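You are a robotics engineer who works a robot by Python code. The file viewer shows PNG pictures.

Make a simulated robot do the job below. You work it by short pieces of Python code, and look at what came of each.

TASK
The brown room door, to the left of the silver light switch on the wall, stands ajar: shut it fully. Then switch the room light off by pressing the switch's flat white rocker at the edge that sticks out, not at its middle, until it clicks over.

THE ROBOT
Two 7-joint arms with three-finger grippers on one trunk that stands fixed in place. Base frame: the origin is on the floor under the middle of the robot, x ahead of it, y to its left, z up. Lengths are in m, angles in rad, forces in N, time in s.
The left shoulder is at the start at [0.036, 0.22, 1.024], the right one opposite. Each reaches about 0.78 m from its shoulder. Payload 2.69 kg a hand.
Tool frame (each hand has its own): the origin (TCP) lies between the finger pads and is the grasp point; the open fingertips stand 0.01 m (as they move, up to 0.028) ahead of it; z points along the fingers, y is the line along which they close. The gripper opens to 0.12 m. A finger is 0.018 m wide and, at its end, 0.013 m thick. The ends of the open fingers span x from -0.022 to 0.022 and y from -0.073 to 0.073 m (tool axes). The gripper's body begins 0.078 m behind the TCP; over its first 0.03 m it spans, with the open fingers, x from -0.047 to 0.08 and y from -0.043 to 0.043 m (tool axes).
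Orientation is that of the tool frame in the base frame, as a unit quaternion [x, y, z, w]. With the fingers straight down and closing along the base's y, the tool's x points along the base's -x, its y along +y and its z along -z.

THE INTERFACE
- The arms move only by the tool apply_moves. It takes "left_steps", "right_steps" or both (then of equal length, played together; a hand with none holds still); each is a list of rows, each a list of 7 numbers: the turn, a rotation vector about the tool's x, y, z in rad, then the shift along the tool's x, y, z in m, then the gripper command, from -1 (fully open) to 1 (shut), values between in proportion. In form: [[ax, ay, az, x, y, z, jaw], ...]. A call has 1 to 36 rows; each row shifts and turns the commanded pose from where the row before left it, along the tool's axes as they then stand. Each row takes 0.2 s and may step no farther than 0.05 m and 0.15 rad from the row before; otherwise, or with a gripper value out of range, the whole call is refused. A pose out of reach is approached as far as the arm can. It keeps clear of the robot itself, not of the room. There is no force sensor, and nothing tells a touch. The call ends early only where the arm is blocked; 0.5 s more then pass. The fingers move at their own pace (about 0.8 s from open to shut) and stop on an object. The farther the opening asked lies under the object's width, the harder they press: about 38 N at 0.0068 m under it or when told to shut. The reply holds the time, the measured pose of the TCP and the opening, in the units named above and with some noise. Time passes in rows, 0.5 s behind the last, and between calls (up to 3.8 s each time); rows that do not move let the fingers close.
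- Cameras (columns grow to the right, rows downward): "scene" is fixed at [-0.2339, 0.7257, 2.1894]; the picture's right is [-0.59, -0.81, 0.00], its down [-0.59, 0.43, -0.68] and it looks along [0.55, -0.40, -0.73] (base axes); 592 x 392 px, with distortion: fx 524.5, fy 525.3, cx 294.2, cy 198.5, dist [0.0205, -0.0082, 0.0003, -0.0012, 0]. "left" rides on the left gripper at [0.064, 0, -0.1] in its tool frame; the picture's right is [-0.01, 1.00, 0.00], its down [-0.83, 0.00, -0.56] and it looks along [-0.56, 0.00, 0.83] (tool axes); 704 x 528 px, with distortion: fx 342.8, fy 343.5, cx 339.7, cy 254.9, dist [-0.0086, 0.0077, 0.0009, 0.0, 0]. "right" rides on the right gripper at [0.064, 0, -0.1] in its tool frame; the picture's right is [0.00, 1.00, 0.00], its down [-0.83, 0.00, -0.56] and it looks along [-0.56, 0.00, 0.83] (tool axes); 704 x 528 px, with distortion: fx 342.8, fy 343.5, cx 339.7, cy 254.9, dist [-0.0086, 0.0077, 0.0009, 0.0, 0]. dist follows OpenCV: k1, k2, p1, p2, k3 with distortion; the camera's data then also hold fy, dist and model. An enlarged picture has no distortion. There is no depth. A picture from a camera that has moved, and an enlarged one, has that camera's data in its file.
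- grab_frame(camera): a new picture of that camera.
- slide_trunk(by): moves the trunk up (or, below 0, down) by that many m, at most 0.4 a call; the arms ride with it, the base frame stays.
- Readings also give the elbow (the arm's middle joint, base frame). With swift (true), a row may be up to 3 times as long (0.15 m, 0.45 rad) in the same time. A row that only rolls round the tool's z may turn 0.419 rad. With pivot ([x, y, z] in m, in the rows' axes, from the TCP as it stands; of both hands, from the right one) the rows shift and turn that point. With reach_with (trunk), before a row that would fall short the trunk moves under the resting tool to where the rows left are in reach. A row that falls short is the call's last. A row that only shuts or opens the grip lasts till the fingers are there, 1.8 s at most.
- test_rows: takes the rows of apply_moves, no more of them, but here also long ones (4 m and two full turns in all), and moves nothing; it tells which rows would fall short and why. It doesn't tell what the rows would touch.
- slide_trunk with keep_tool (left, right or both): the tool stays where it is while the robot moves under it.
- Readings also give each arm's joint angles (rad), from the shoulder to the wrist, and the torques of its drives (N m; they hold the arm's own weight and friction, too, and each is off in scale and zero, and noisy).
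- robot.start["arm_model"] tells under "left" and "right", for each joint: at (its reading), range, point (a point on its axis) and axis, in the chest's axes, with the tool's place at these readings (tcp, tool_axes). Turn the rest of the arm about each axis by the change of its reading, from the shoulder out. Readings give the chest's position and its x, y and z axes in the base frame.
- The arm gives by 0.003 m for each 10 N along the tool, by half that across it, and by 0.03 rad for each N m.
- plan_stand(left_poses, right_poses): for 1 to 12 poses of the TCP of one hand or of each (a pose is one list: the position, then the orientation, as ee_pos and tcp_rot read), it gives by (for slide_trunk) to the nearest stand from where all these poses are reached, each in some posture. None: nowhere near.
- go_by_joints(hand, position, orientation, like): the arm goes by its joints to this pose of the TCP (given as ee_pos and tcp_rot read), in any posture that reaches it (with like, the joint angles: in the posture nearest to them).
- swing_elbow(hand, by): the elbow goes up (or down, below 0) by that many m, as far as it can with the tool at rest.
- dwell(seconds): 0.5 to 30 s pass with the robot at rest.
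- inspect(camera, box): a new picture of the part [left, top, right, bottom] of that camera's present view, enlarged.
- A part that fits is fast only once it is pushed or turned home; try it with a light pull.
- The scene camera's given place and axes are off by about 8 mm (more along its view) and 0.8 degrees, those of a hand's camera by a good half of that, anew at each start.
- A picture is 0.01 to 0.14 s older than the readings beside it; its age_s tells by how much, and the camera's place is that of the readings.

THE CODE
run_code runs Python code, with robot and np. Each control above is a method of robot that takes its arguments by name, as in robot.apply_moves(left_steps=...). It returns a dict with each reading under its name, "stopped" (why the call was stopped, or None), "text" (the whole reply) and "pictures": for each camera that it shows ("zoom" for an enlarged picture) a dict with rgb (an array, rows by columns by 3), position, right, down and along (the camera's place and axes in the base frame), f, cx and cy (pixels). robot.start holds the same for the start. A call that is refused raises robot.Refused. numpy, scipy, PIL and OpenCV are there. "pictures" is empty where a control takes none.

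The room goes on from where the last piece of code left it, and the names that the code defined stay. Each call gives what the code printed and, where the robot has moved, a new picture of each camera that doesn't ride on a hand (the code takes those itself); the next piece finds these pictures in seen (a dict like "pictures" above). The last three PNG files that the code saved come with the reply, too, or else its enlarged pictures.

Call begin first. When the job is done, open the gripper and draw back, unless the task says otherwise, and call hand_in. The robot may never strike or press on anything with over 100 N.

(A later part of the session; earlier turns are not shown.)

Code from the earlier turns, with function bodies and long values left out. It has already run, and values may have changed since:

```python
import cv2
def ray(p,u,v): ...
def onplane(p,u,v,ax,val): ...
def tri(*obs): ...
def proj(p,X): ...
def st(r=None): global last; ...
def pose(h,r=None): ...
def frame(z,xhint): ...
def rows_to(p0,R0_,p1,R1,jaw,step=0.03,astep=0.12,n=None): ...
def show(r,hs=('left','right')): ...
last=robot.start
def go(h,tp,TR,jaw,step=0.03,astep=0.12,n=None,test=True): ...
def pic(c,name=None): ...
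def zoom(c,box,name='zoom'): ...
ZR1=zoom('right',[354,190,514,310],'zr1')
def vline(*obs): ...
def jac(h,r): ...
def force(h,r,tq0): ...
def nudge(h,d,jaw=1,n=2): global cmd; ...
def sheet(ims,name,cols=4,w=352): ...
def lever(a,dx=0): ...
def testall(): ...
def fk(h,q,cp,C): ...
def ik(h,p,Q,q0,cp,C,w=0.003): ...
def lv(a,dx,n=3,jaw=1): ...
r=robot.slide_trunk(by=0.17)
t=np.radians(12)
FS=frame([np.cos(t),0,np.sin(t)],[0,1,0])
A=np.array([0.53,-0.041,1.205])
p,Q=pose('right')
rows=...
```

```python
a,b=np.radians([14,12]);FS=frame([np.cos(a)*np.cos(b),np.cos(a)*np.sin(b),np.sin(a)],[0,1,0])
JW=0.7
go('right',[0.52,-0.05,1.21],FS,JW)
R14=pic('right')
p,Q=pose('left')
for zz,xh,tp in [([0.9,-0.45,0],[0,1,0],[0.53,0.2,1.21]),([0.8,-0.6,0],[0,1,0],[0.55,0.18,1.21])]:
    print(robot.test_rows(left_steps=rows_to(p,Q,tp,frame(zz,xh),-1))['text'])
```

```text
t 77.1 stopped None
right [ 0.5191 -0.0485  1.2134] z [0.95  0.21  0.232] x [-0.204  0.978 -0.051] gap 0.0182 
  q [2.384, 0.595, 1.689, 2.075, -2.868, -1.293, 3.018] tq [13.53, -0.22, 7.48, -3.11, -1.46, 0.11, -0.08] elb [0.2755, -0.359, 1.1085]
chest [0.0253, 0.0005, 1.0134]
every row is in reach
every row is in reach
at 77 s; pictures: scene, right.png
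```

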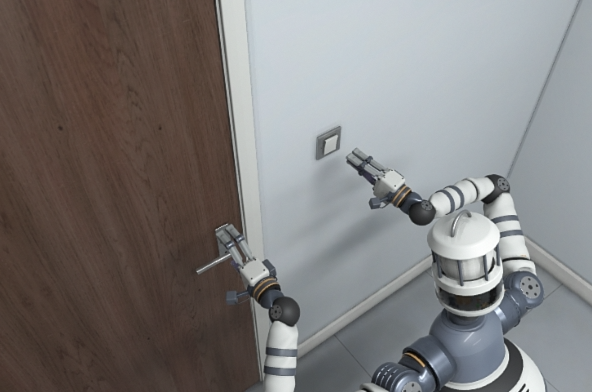

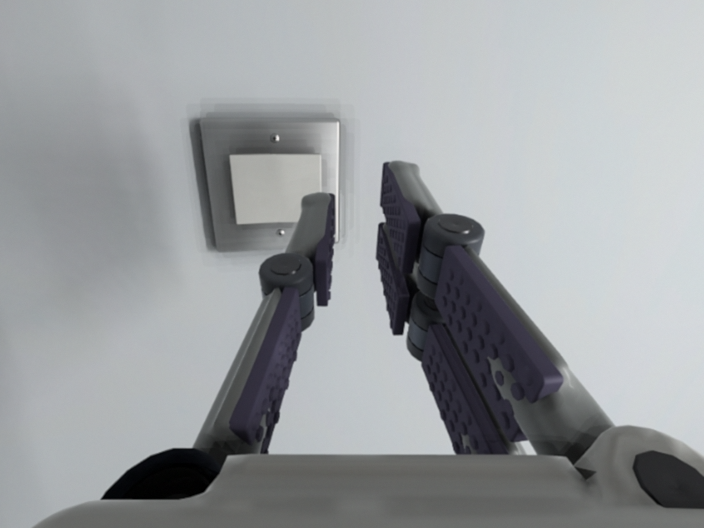

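```python
ZR14=zoom('right',[180,90,420,270],'zr14')
go('left',[0.55,0.18,1.21],frame([0.8,-0.6,0],[0,1,0]),-1,step=0.025)
r=robot.slide_trunk(by=-0.08,keep_tool='both');st(r);show(r)
L15=pic('left')
c=proj(L15,[0.63,-0.041,1.2]);print(c)
ZL15=zoom('left',[c[0]-80,c[1]-60,c[0]+80,c[1]+60],'zl15')
```

```text
t 79.3 stopped None
left [0.5486 0.1791 1.2096] z [ 0.795 -0.606  0.003] x [ 0.606  0.795 -0.001] gap 0.1192 
  q [2.553, 1.07, 1.541, 1.765, -1.487, -0.426, -1.29] tq [9.01, -3.69, 7.53, -2.37, -0.25, 1.12, 0.0] elb [0.1794, 0.4635, 1.0922]
chest [0.0236, 0.0007, 1.0102]
t 81.3 stopped None
left [0.5482 0.1792 1.2098] z [ 0.798 -0.603 -0.   ] x [0.603 0.798 0.006] gap 0.1192 
  q [2.759, 0.96, 1.723, 1.578, -1.37, -0.665, -1.377] tq [9.26, -3.93, 6.42, -2.07, -0.17, 1.17, -0.13] elb [0.2081, 0.4422, 1.0394]
right [ 0.5202 -0.0493  1.2134] z [0.948 0.204 0.245] x [-0.196  0.979 -0.056] gap 0.0182 
  q [2.66, 0.538, 1.827, 1.925, -2.665, -1.283, 2.845] tq [12.28, 0.79, 6.74, -3.13, -1.48, 0.45, 0.02] elb [0.2845, -0.3468, 1.0646]
chest [0.0445, 0.0, 0.93]
[330.22108957 248.83090126]
at 81 s; pictures: scene, zr14.png, left.png, zl15.png
```

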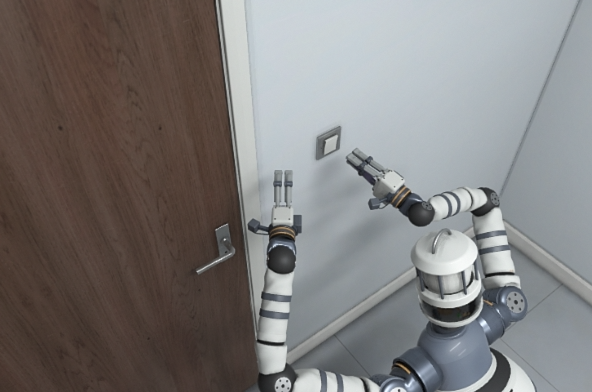

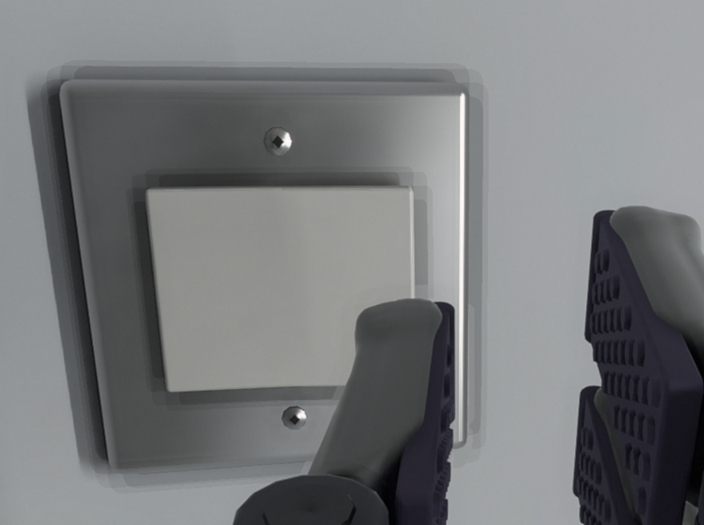

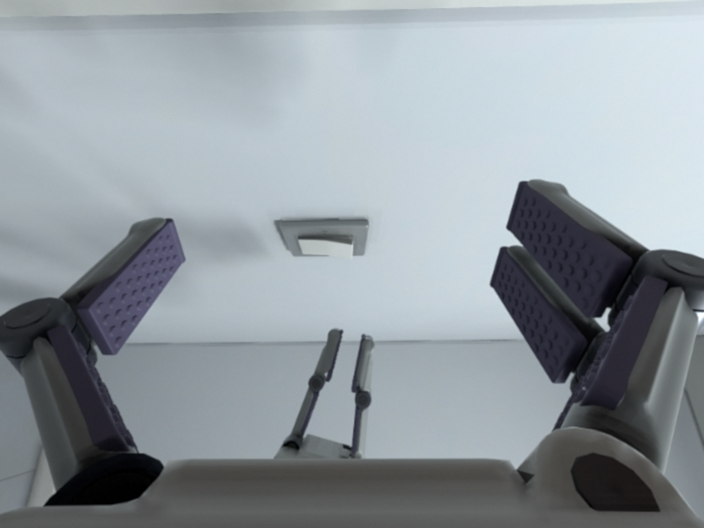

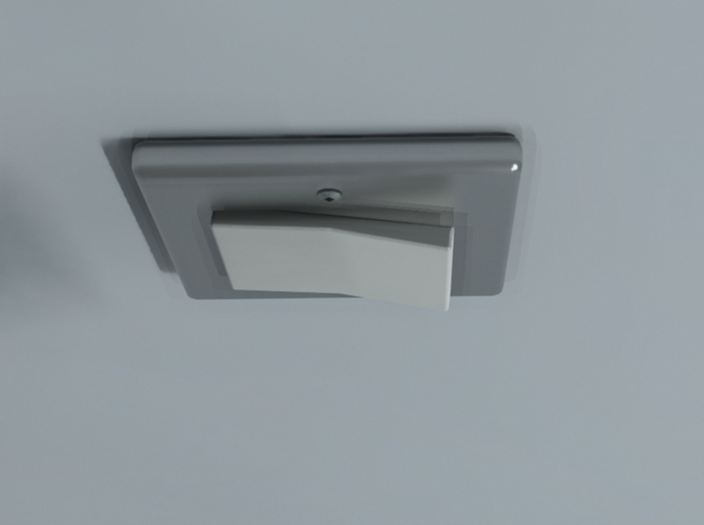

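```python
print('top+y',tri((ZR14,411,187),(ZL15,450,247),(ZR1,461,401)),tri((ZR14,411,187),(ZR1,461,401)))
print('top-y',tri((ZL15,447,310),(ZR1,283,419)))
print('bot+y',tri((ZR14,146,188),(ZL15,211,225),(ZR1,471,152)))
print('bot-y',tri((ZR14,166,392),(ZL15,233,289),(ZR1,284,160)))
print('scr+y',tri((ZR14,278,141),(ZL15,329,198),(ZR1,486,268)),tri((ZR14,294,418),(ZR1,229,288)))
print('fingertip',tri((R14,319,195),(L15,336,329)))
TIP=np.array([0,-0.009-0.0065,0.019])
print('model tip',pose('right')[0]+pose('right')[1].apply(TIP))
go('right',np.array([0.605,-0.041,1.212])-FS.apply(TIP),FS,JW,step=0.012)
R16=pic('right');ZL16=zoom('left',[250,200,410,320],'zl16')
```

```text
top+y (array([ 0.6269, -0.0235,  1.2224]), [0.004, 0.001, 0.0037]) (array([ 0.623 , -0.0245,  1.2213]), [0.0036, 0.0036])
top-y (array([ 0.6271, -0.0636,  1.2212]), [0.0016, 0.0016])
bot+y (array([ 0.6332, -0.0238,  1.1684]), [0.004, 0.0006, 0.0041])
bot-y (array([ 0.6331, -0.0671,  1.1682]), [0.0039, 0.0008, 0.0043])
scr+y (array([ 0.6358, -0.0149,  1.1956]), [0.0042, 0.0007, 0.004]) (array([ 0.6337, -0.076 ,  1.1952]), [0.0038, 0.0038])
fingertip (array([ 0.5475, -0.0346,  1.2079]), [0.002, 0.002])
model tip [ 0.54209828 -0.04549828  1.20304324]
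t 83.0 stopped None
right [ 0.5826 -0.0456  1.2209] z [0.949 0.202 0.24 ] x [-0.196  0.979 -0.048] gap 0.0182 
  q [2.587, 0.449, 1.845, 1.66, -2.717, -1.112, 2.758] tq [14.04, 1.07, 7.33, -2.83, -1.29, 0.57, -0.08] elb [0.3044, -0.3214, 1.0483]
chest [0.0451, 0.0005, 0.9297]
at 83 s; pictures: scene, right.png, zl16.png
```

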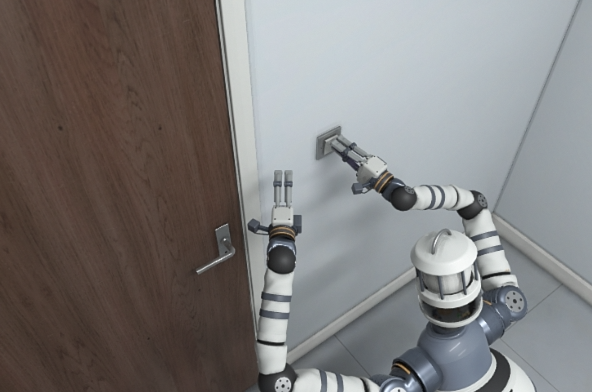

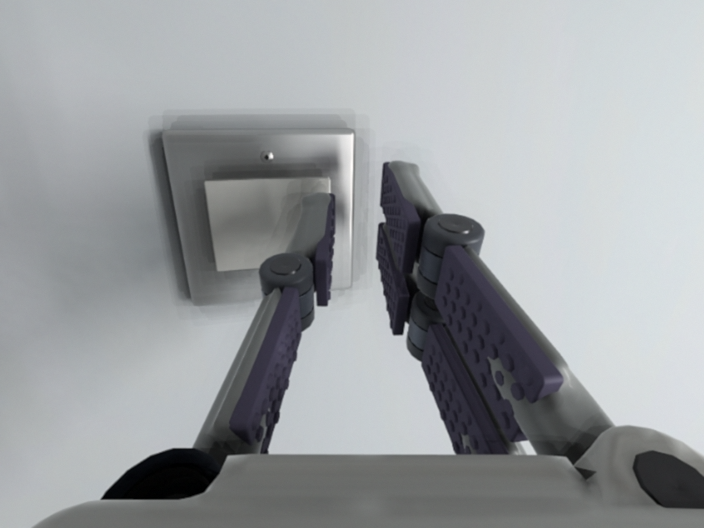

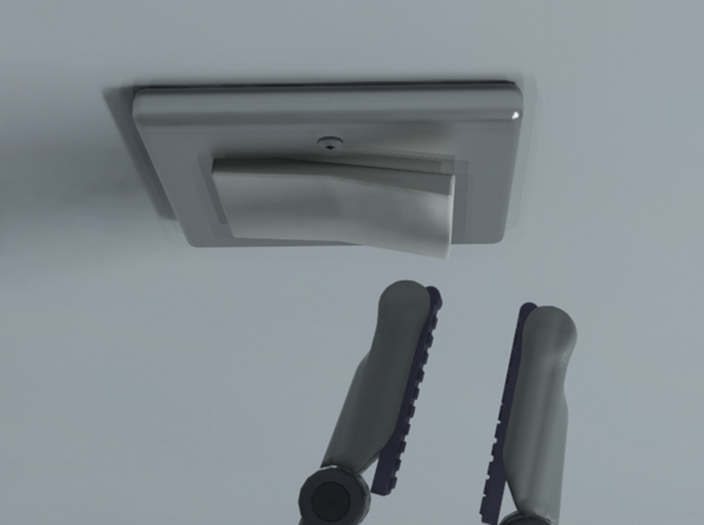

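```python
cmd=np.array([0.605,-0.041,1.212])-FS.apply(TIP)
tq0=np.array(last['right_joint torques'])
r,F=nudge('right',[0.008,-0.003,0.004],jaw=JW,n=3)
tq0=np.array(last['right_joint torques'])
hist=[]
def side():
    return robot.inspect(camera='left',box=[270,205,390,295])['pictures']['zoom']['rgb']
hist.append(side())
for i in range(5):
    r,F=nudge('right',[0.002,0,0],jaw=JW,n=1);hist.append(side())
    if F[0]>10 or r['stopped']:break
sheet(hist,'sheet',cols=3,w=470)
R17=pic('right')
```

```text
cmd [ 0.5911 -0.0478  1.2264] meas [0.5915, -0.0482, 1.2234] lag [-0.0004  0.0004  0.003 ] F [-3.2 -0.6 -1.1] None gap 0.0182
cmd [ 0.5931 -0.0478  1.2264] meas [0.5931, -0.049, 1.2244] lag [0.     0.0012 0.002 ] F [2.  1.5 0.3] None gap 0.0182
cmd [ 0.5951 -0.0478  1.2264] meas [0.5945, -0.0473, 1.2241] lag [ 0.0006 -0.0005  0.0023] F [1.8 0.1 0.3] None gap 0.0182
cmd [ 0.5971 -0.0478  1.2264] meas [0.5964, -0.0472, 1.2244] lag [ 0.0007 -0.0006  0.002 ] F [4.1 1.9 1.7] None gap 0.0182
cmd [ 0.5991 -0.0478  1.2264] meas [0.5975, -0.0484, 1.2242] lag [0.0016 0.0006 0.0022] F [4.1 1.2 1.3] None gap 0.0182
cmd [ 0.6011 -0.0478  1.2264] meas [0.6014, -0.048, 1.2234] lag [-0.0003  0.0002  0.003 ] F [1.  0.2 0.1] None gap 0.0182
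at 87 s; pictures: scene, sheet.png, right.png
```

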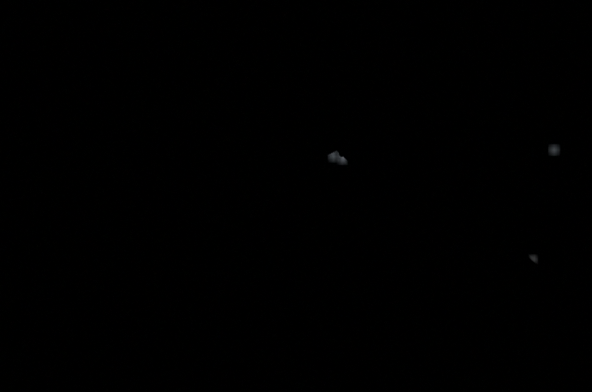

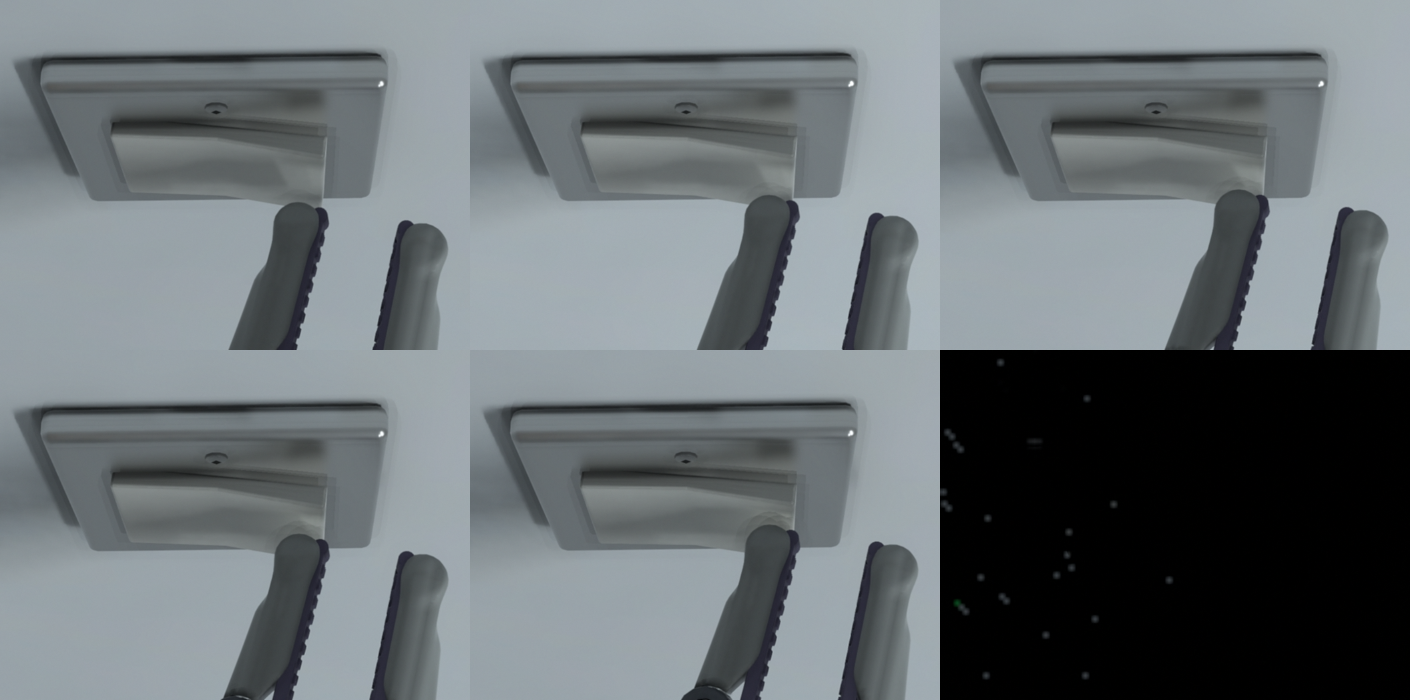

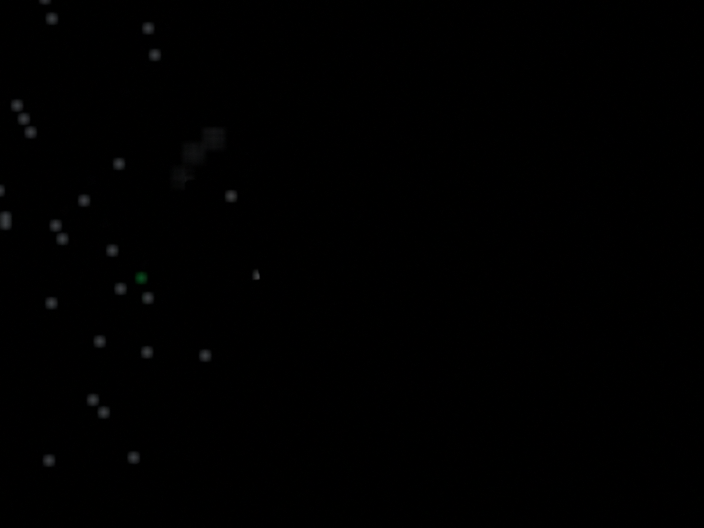

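```python
r,F=nudge('right',[-0.03,0,0],jaw=JW,n=4)
go('right',[0.50,-0.09,1.21],FS,JW,step=0.02)
r=robot.apply_moves(right_steps=[[0,0,0,0,0,0,-1]]);st(r)
p,Q=pose('left')
go('left',[0.47,0.24,1.21],Q,-1,step=0.02)
r=robot.dwell(seconds=3);st(r);show(r)
out=[]
for c in ['scene','left','right']:
    acc=np.mean([robot.grab_frame(camera=c)['pictures'][c]['rgb'].astype(float) for _ in range(3)],0)
    print(c,acc.mean().round(2),np.percentile(acc,[50,99]))
    out.append(cv2.resize(np.clip(acc*25,0,255).astype(np.uint8),(592,420)))
sheet(out,'dark',cols=3,w=592)
```

```text
cmd [ 0.5711 -0.0478  1.2264] meas [0.5705, -0.0481, 1.2252] lag [0.0006 0.0003 0.0012] F [ 2.6  0.5 -0.1] None gap 0.0182
t 89.3 stopped None
right [ 0.5    -0.0903  1.2086] z [0.949 0.203 0.239] x [-0.198  0.979 -0.048] gap 0.0182 
  q [2.62, 0.67, 1.927, 2.044, -2.608, -1.3, 2.78] tq [12.26, -0.78, 6.47, -3.89, -1.34, 0.42, -0.04] elb [0.2727, -0.3823, 1.0445]
chest [0.0454, 0.0006, 0.9286]
t 92.3 stopped None
left [0.47   0.2391 1.2099] z [ 0.799 -0.602  0.002] x [0.601 0.799 0.007] gap 0.1192 
  q [2.731, 1.204, 1.93, 1.754, -1.286, -0.848, -1.407] tq [7.44, -6.61, 5.24, -2.29, -0.24, 1.18, -0.06] elb [0.161, 0.4829, 1.0033]
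chest [0.0448, 0.0002, 0.9283]
t 95.3 stopped None
left [0.4696 0.2399 1.2094] z [ 0.798 -0.603 -0.   ] x [0.603 0.798 0.006] gap 0.1192 
  q [2.731, 1.201, 1.93, 1.749, -1.283, -0.85, -1.41] tq [7.19, -5.83, 5.69, -1.97, -0.27, 1.2, -0.08] elb [0.1627, 0.4811, 1.0011]
right [ 0.5005 -0.09    1.2087] z [0.95  0.201 0.239] x [-0.195  0.979 -0.049] gap 0.12 
  q [2.62, 0.668, 1.925, 2.044, -2.609, -1.302, 2.782] tq [11.9, -0.45, 6.48, -3.42, -1.37, 0.43, -0.02] elb [0.2737, -0.3789, 1.0449]
chest [0.0449, 0.0001, 0.9283]
scene 0.3 [0.33333333 1.        ]
left 0.38 [0.33333333 1.        ]
right 0.41 [0.33333333 1.33333333]
at 95 s; pictures: scene, dark.png
```

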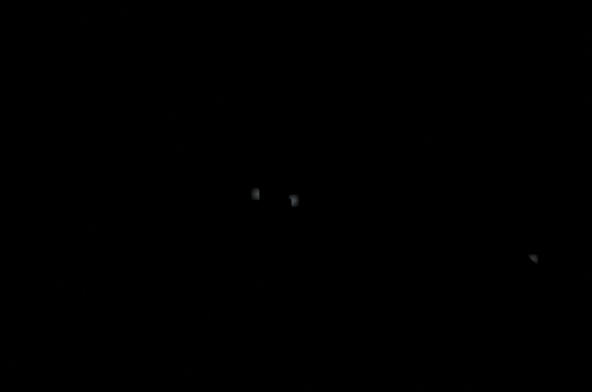

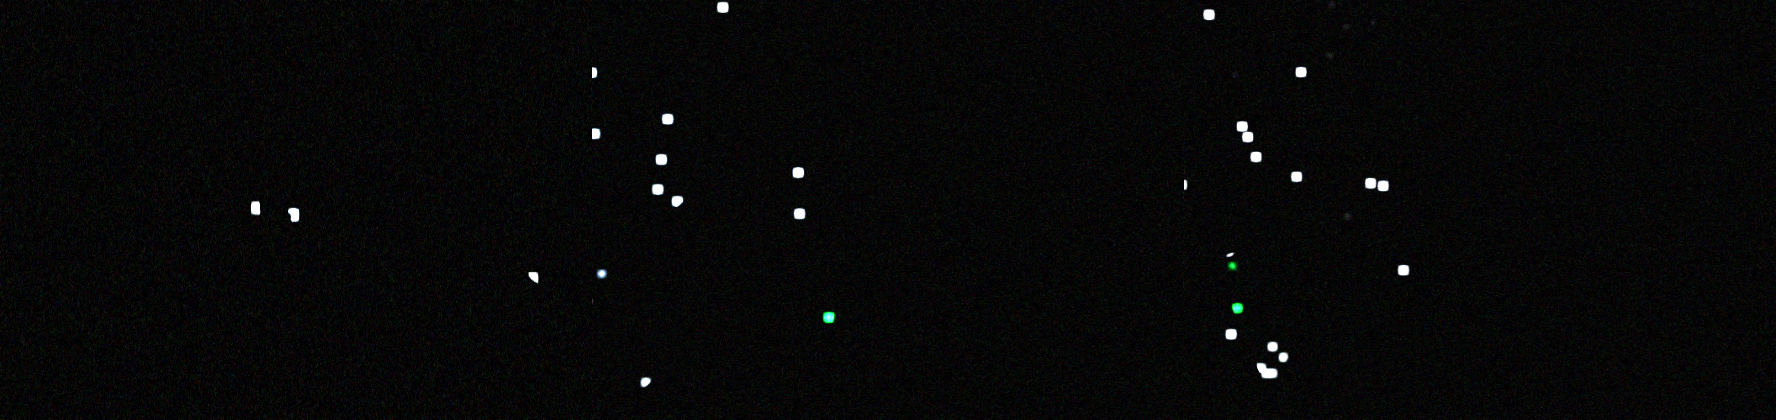

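Request:
hand_in()

```text
Handed in.
```

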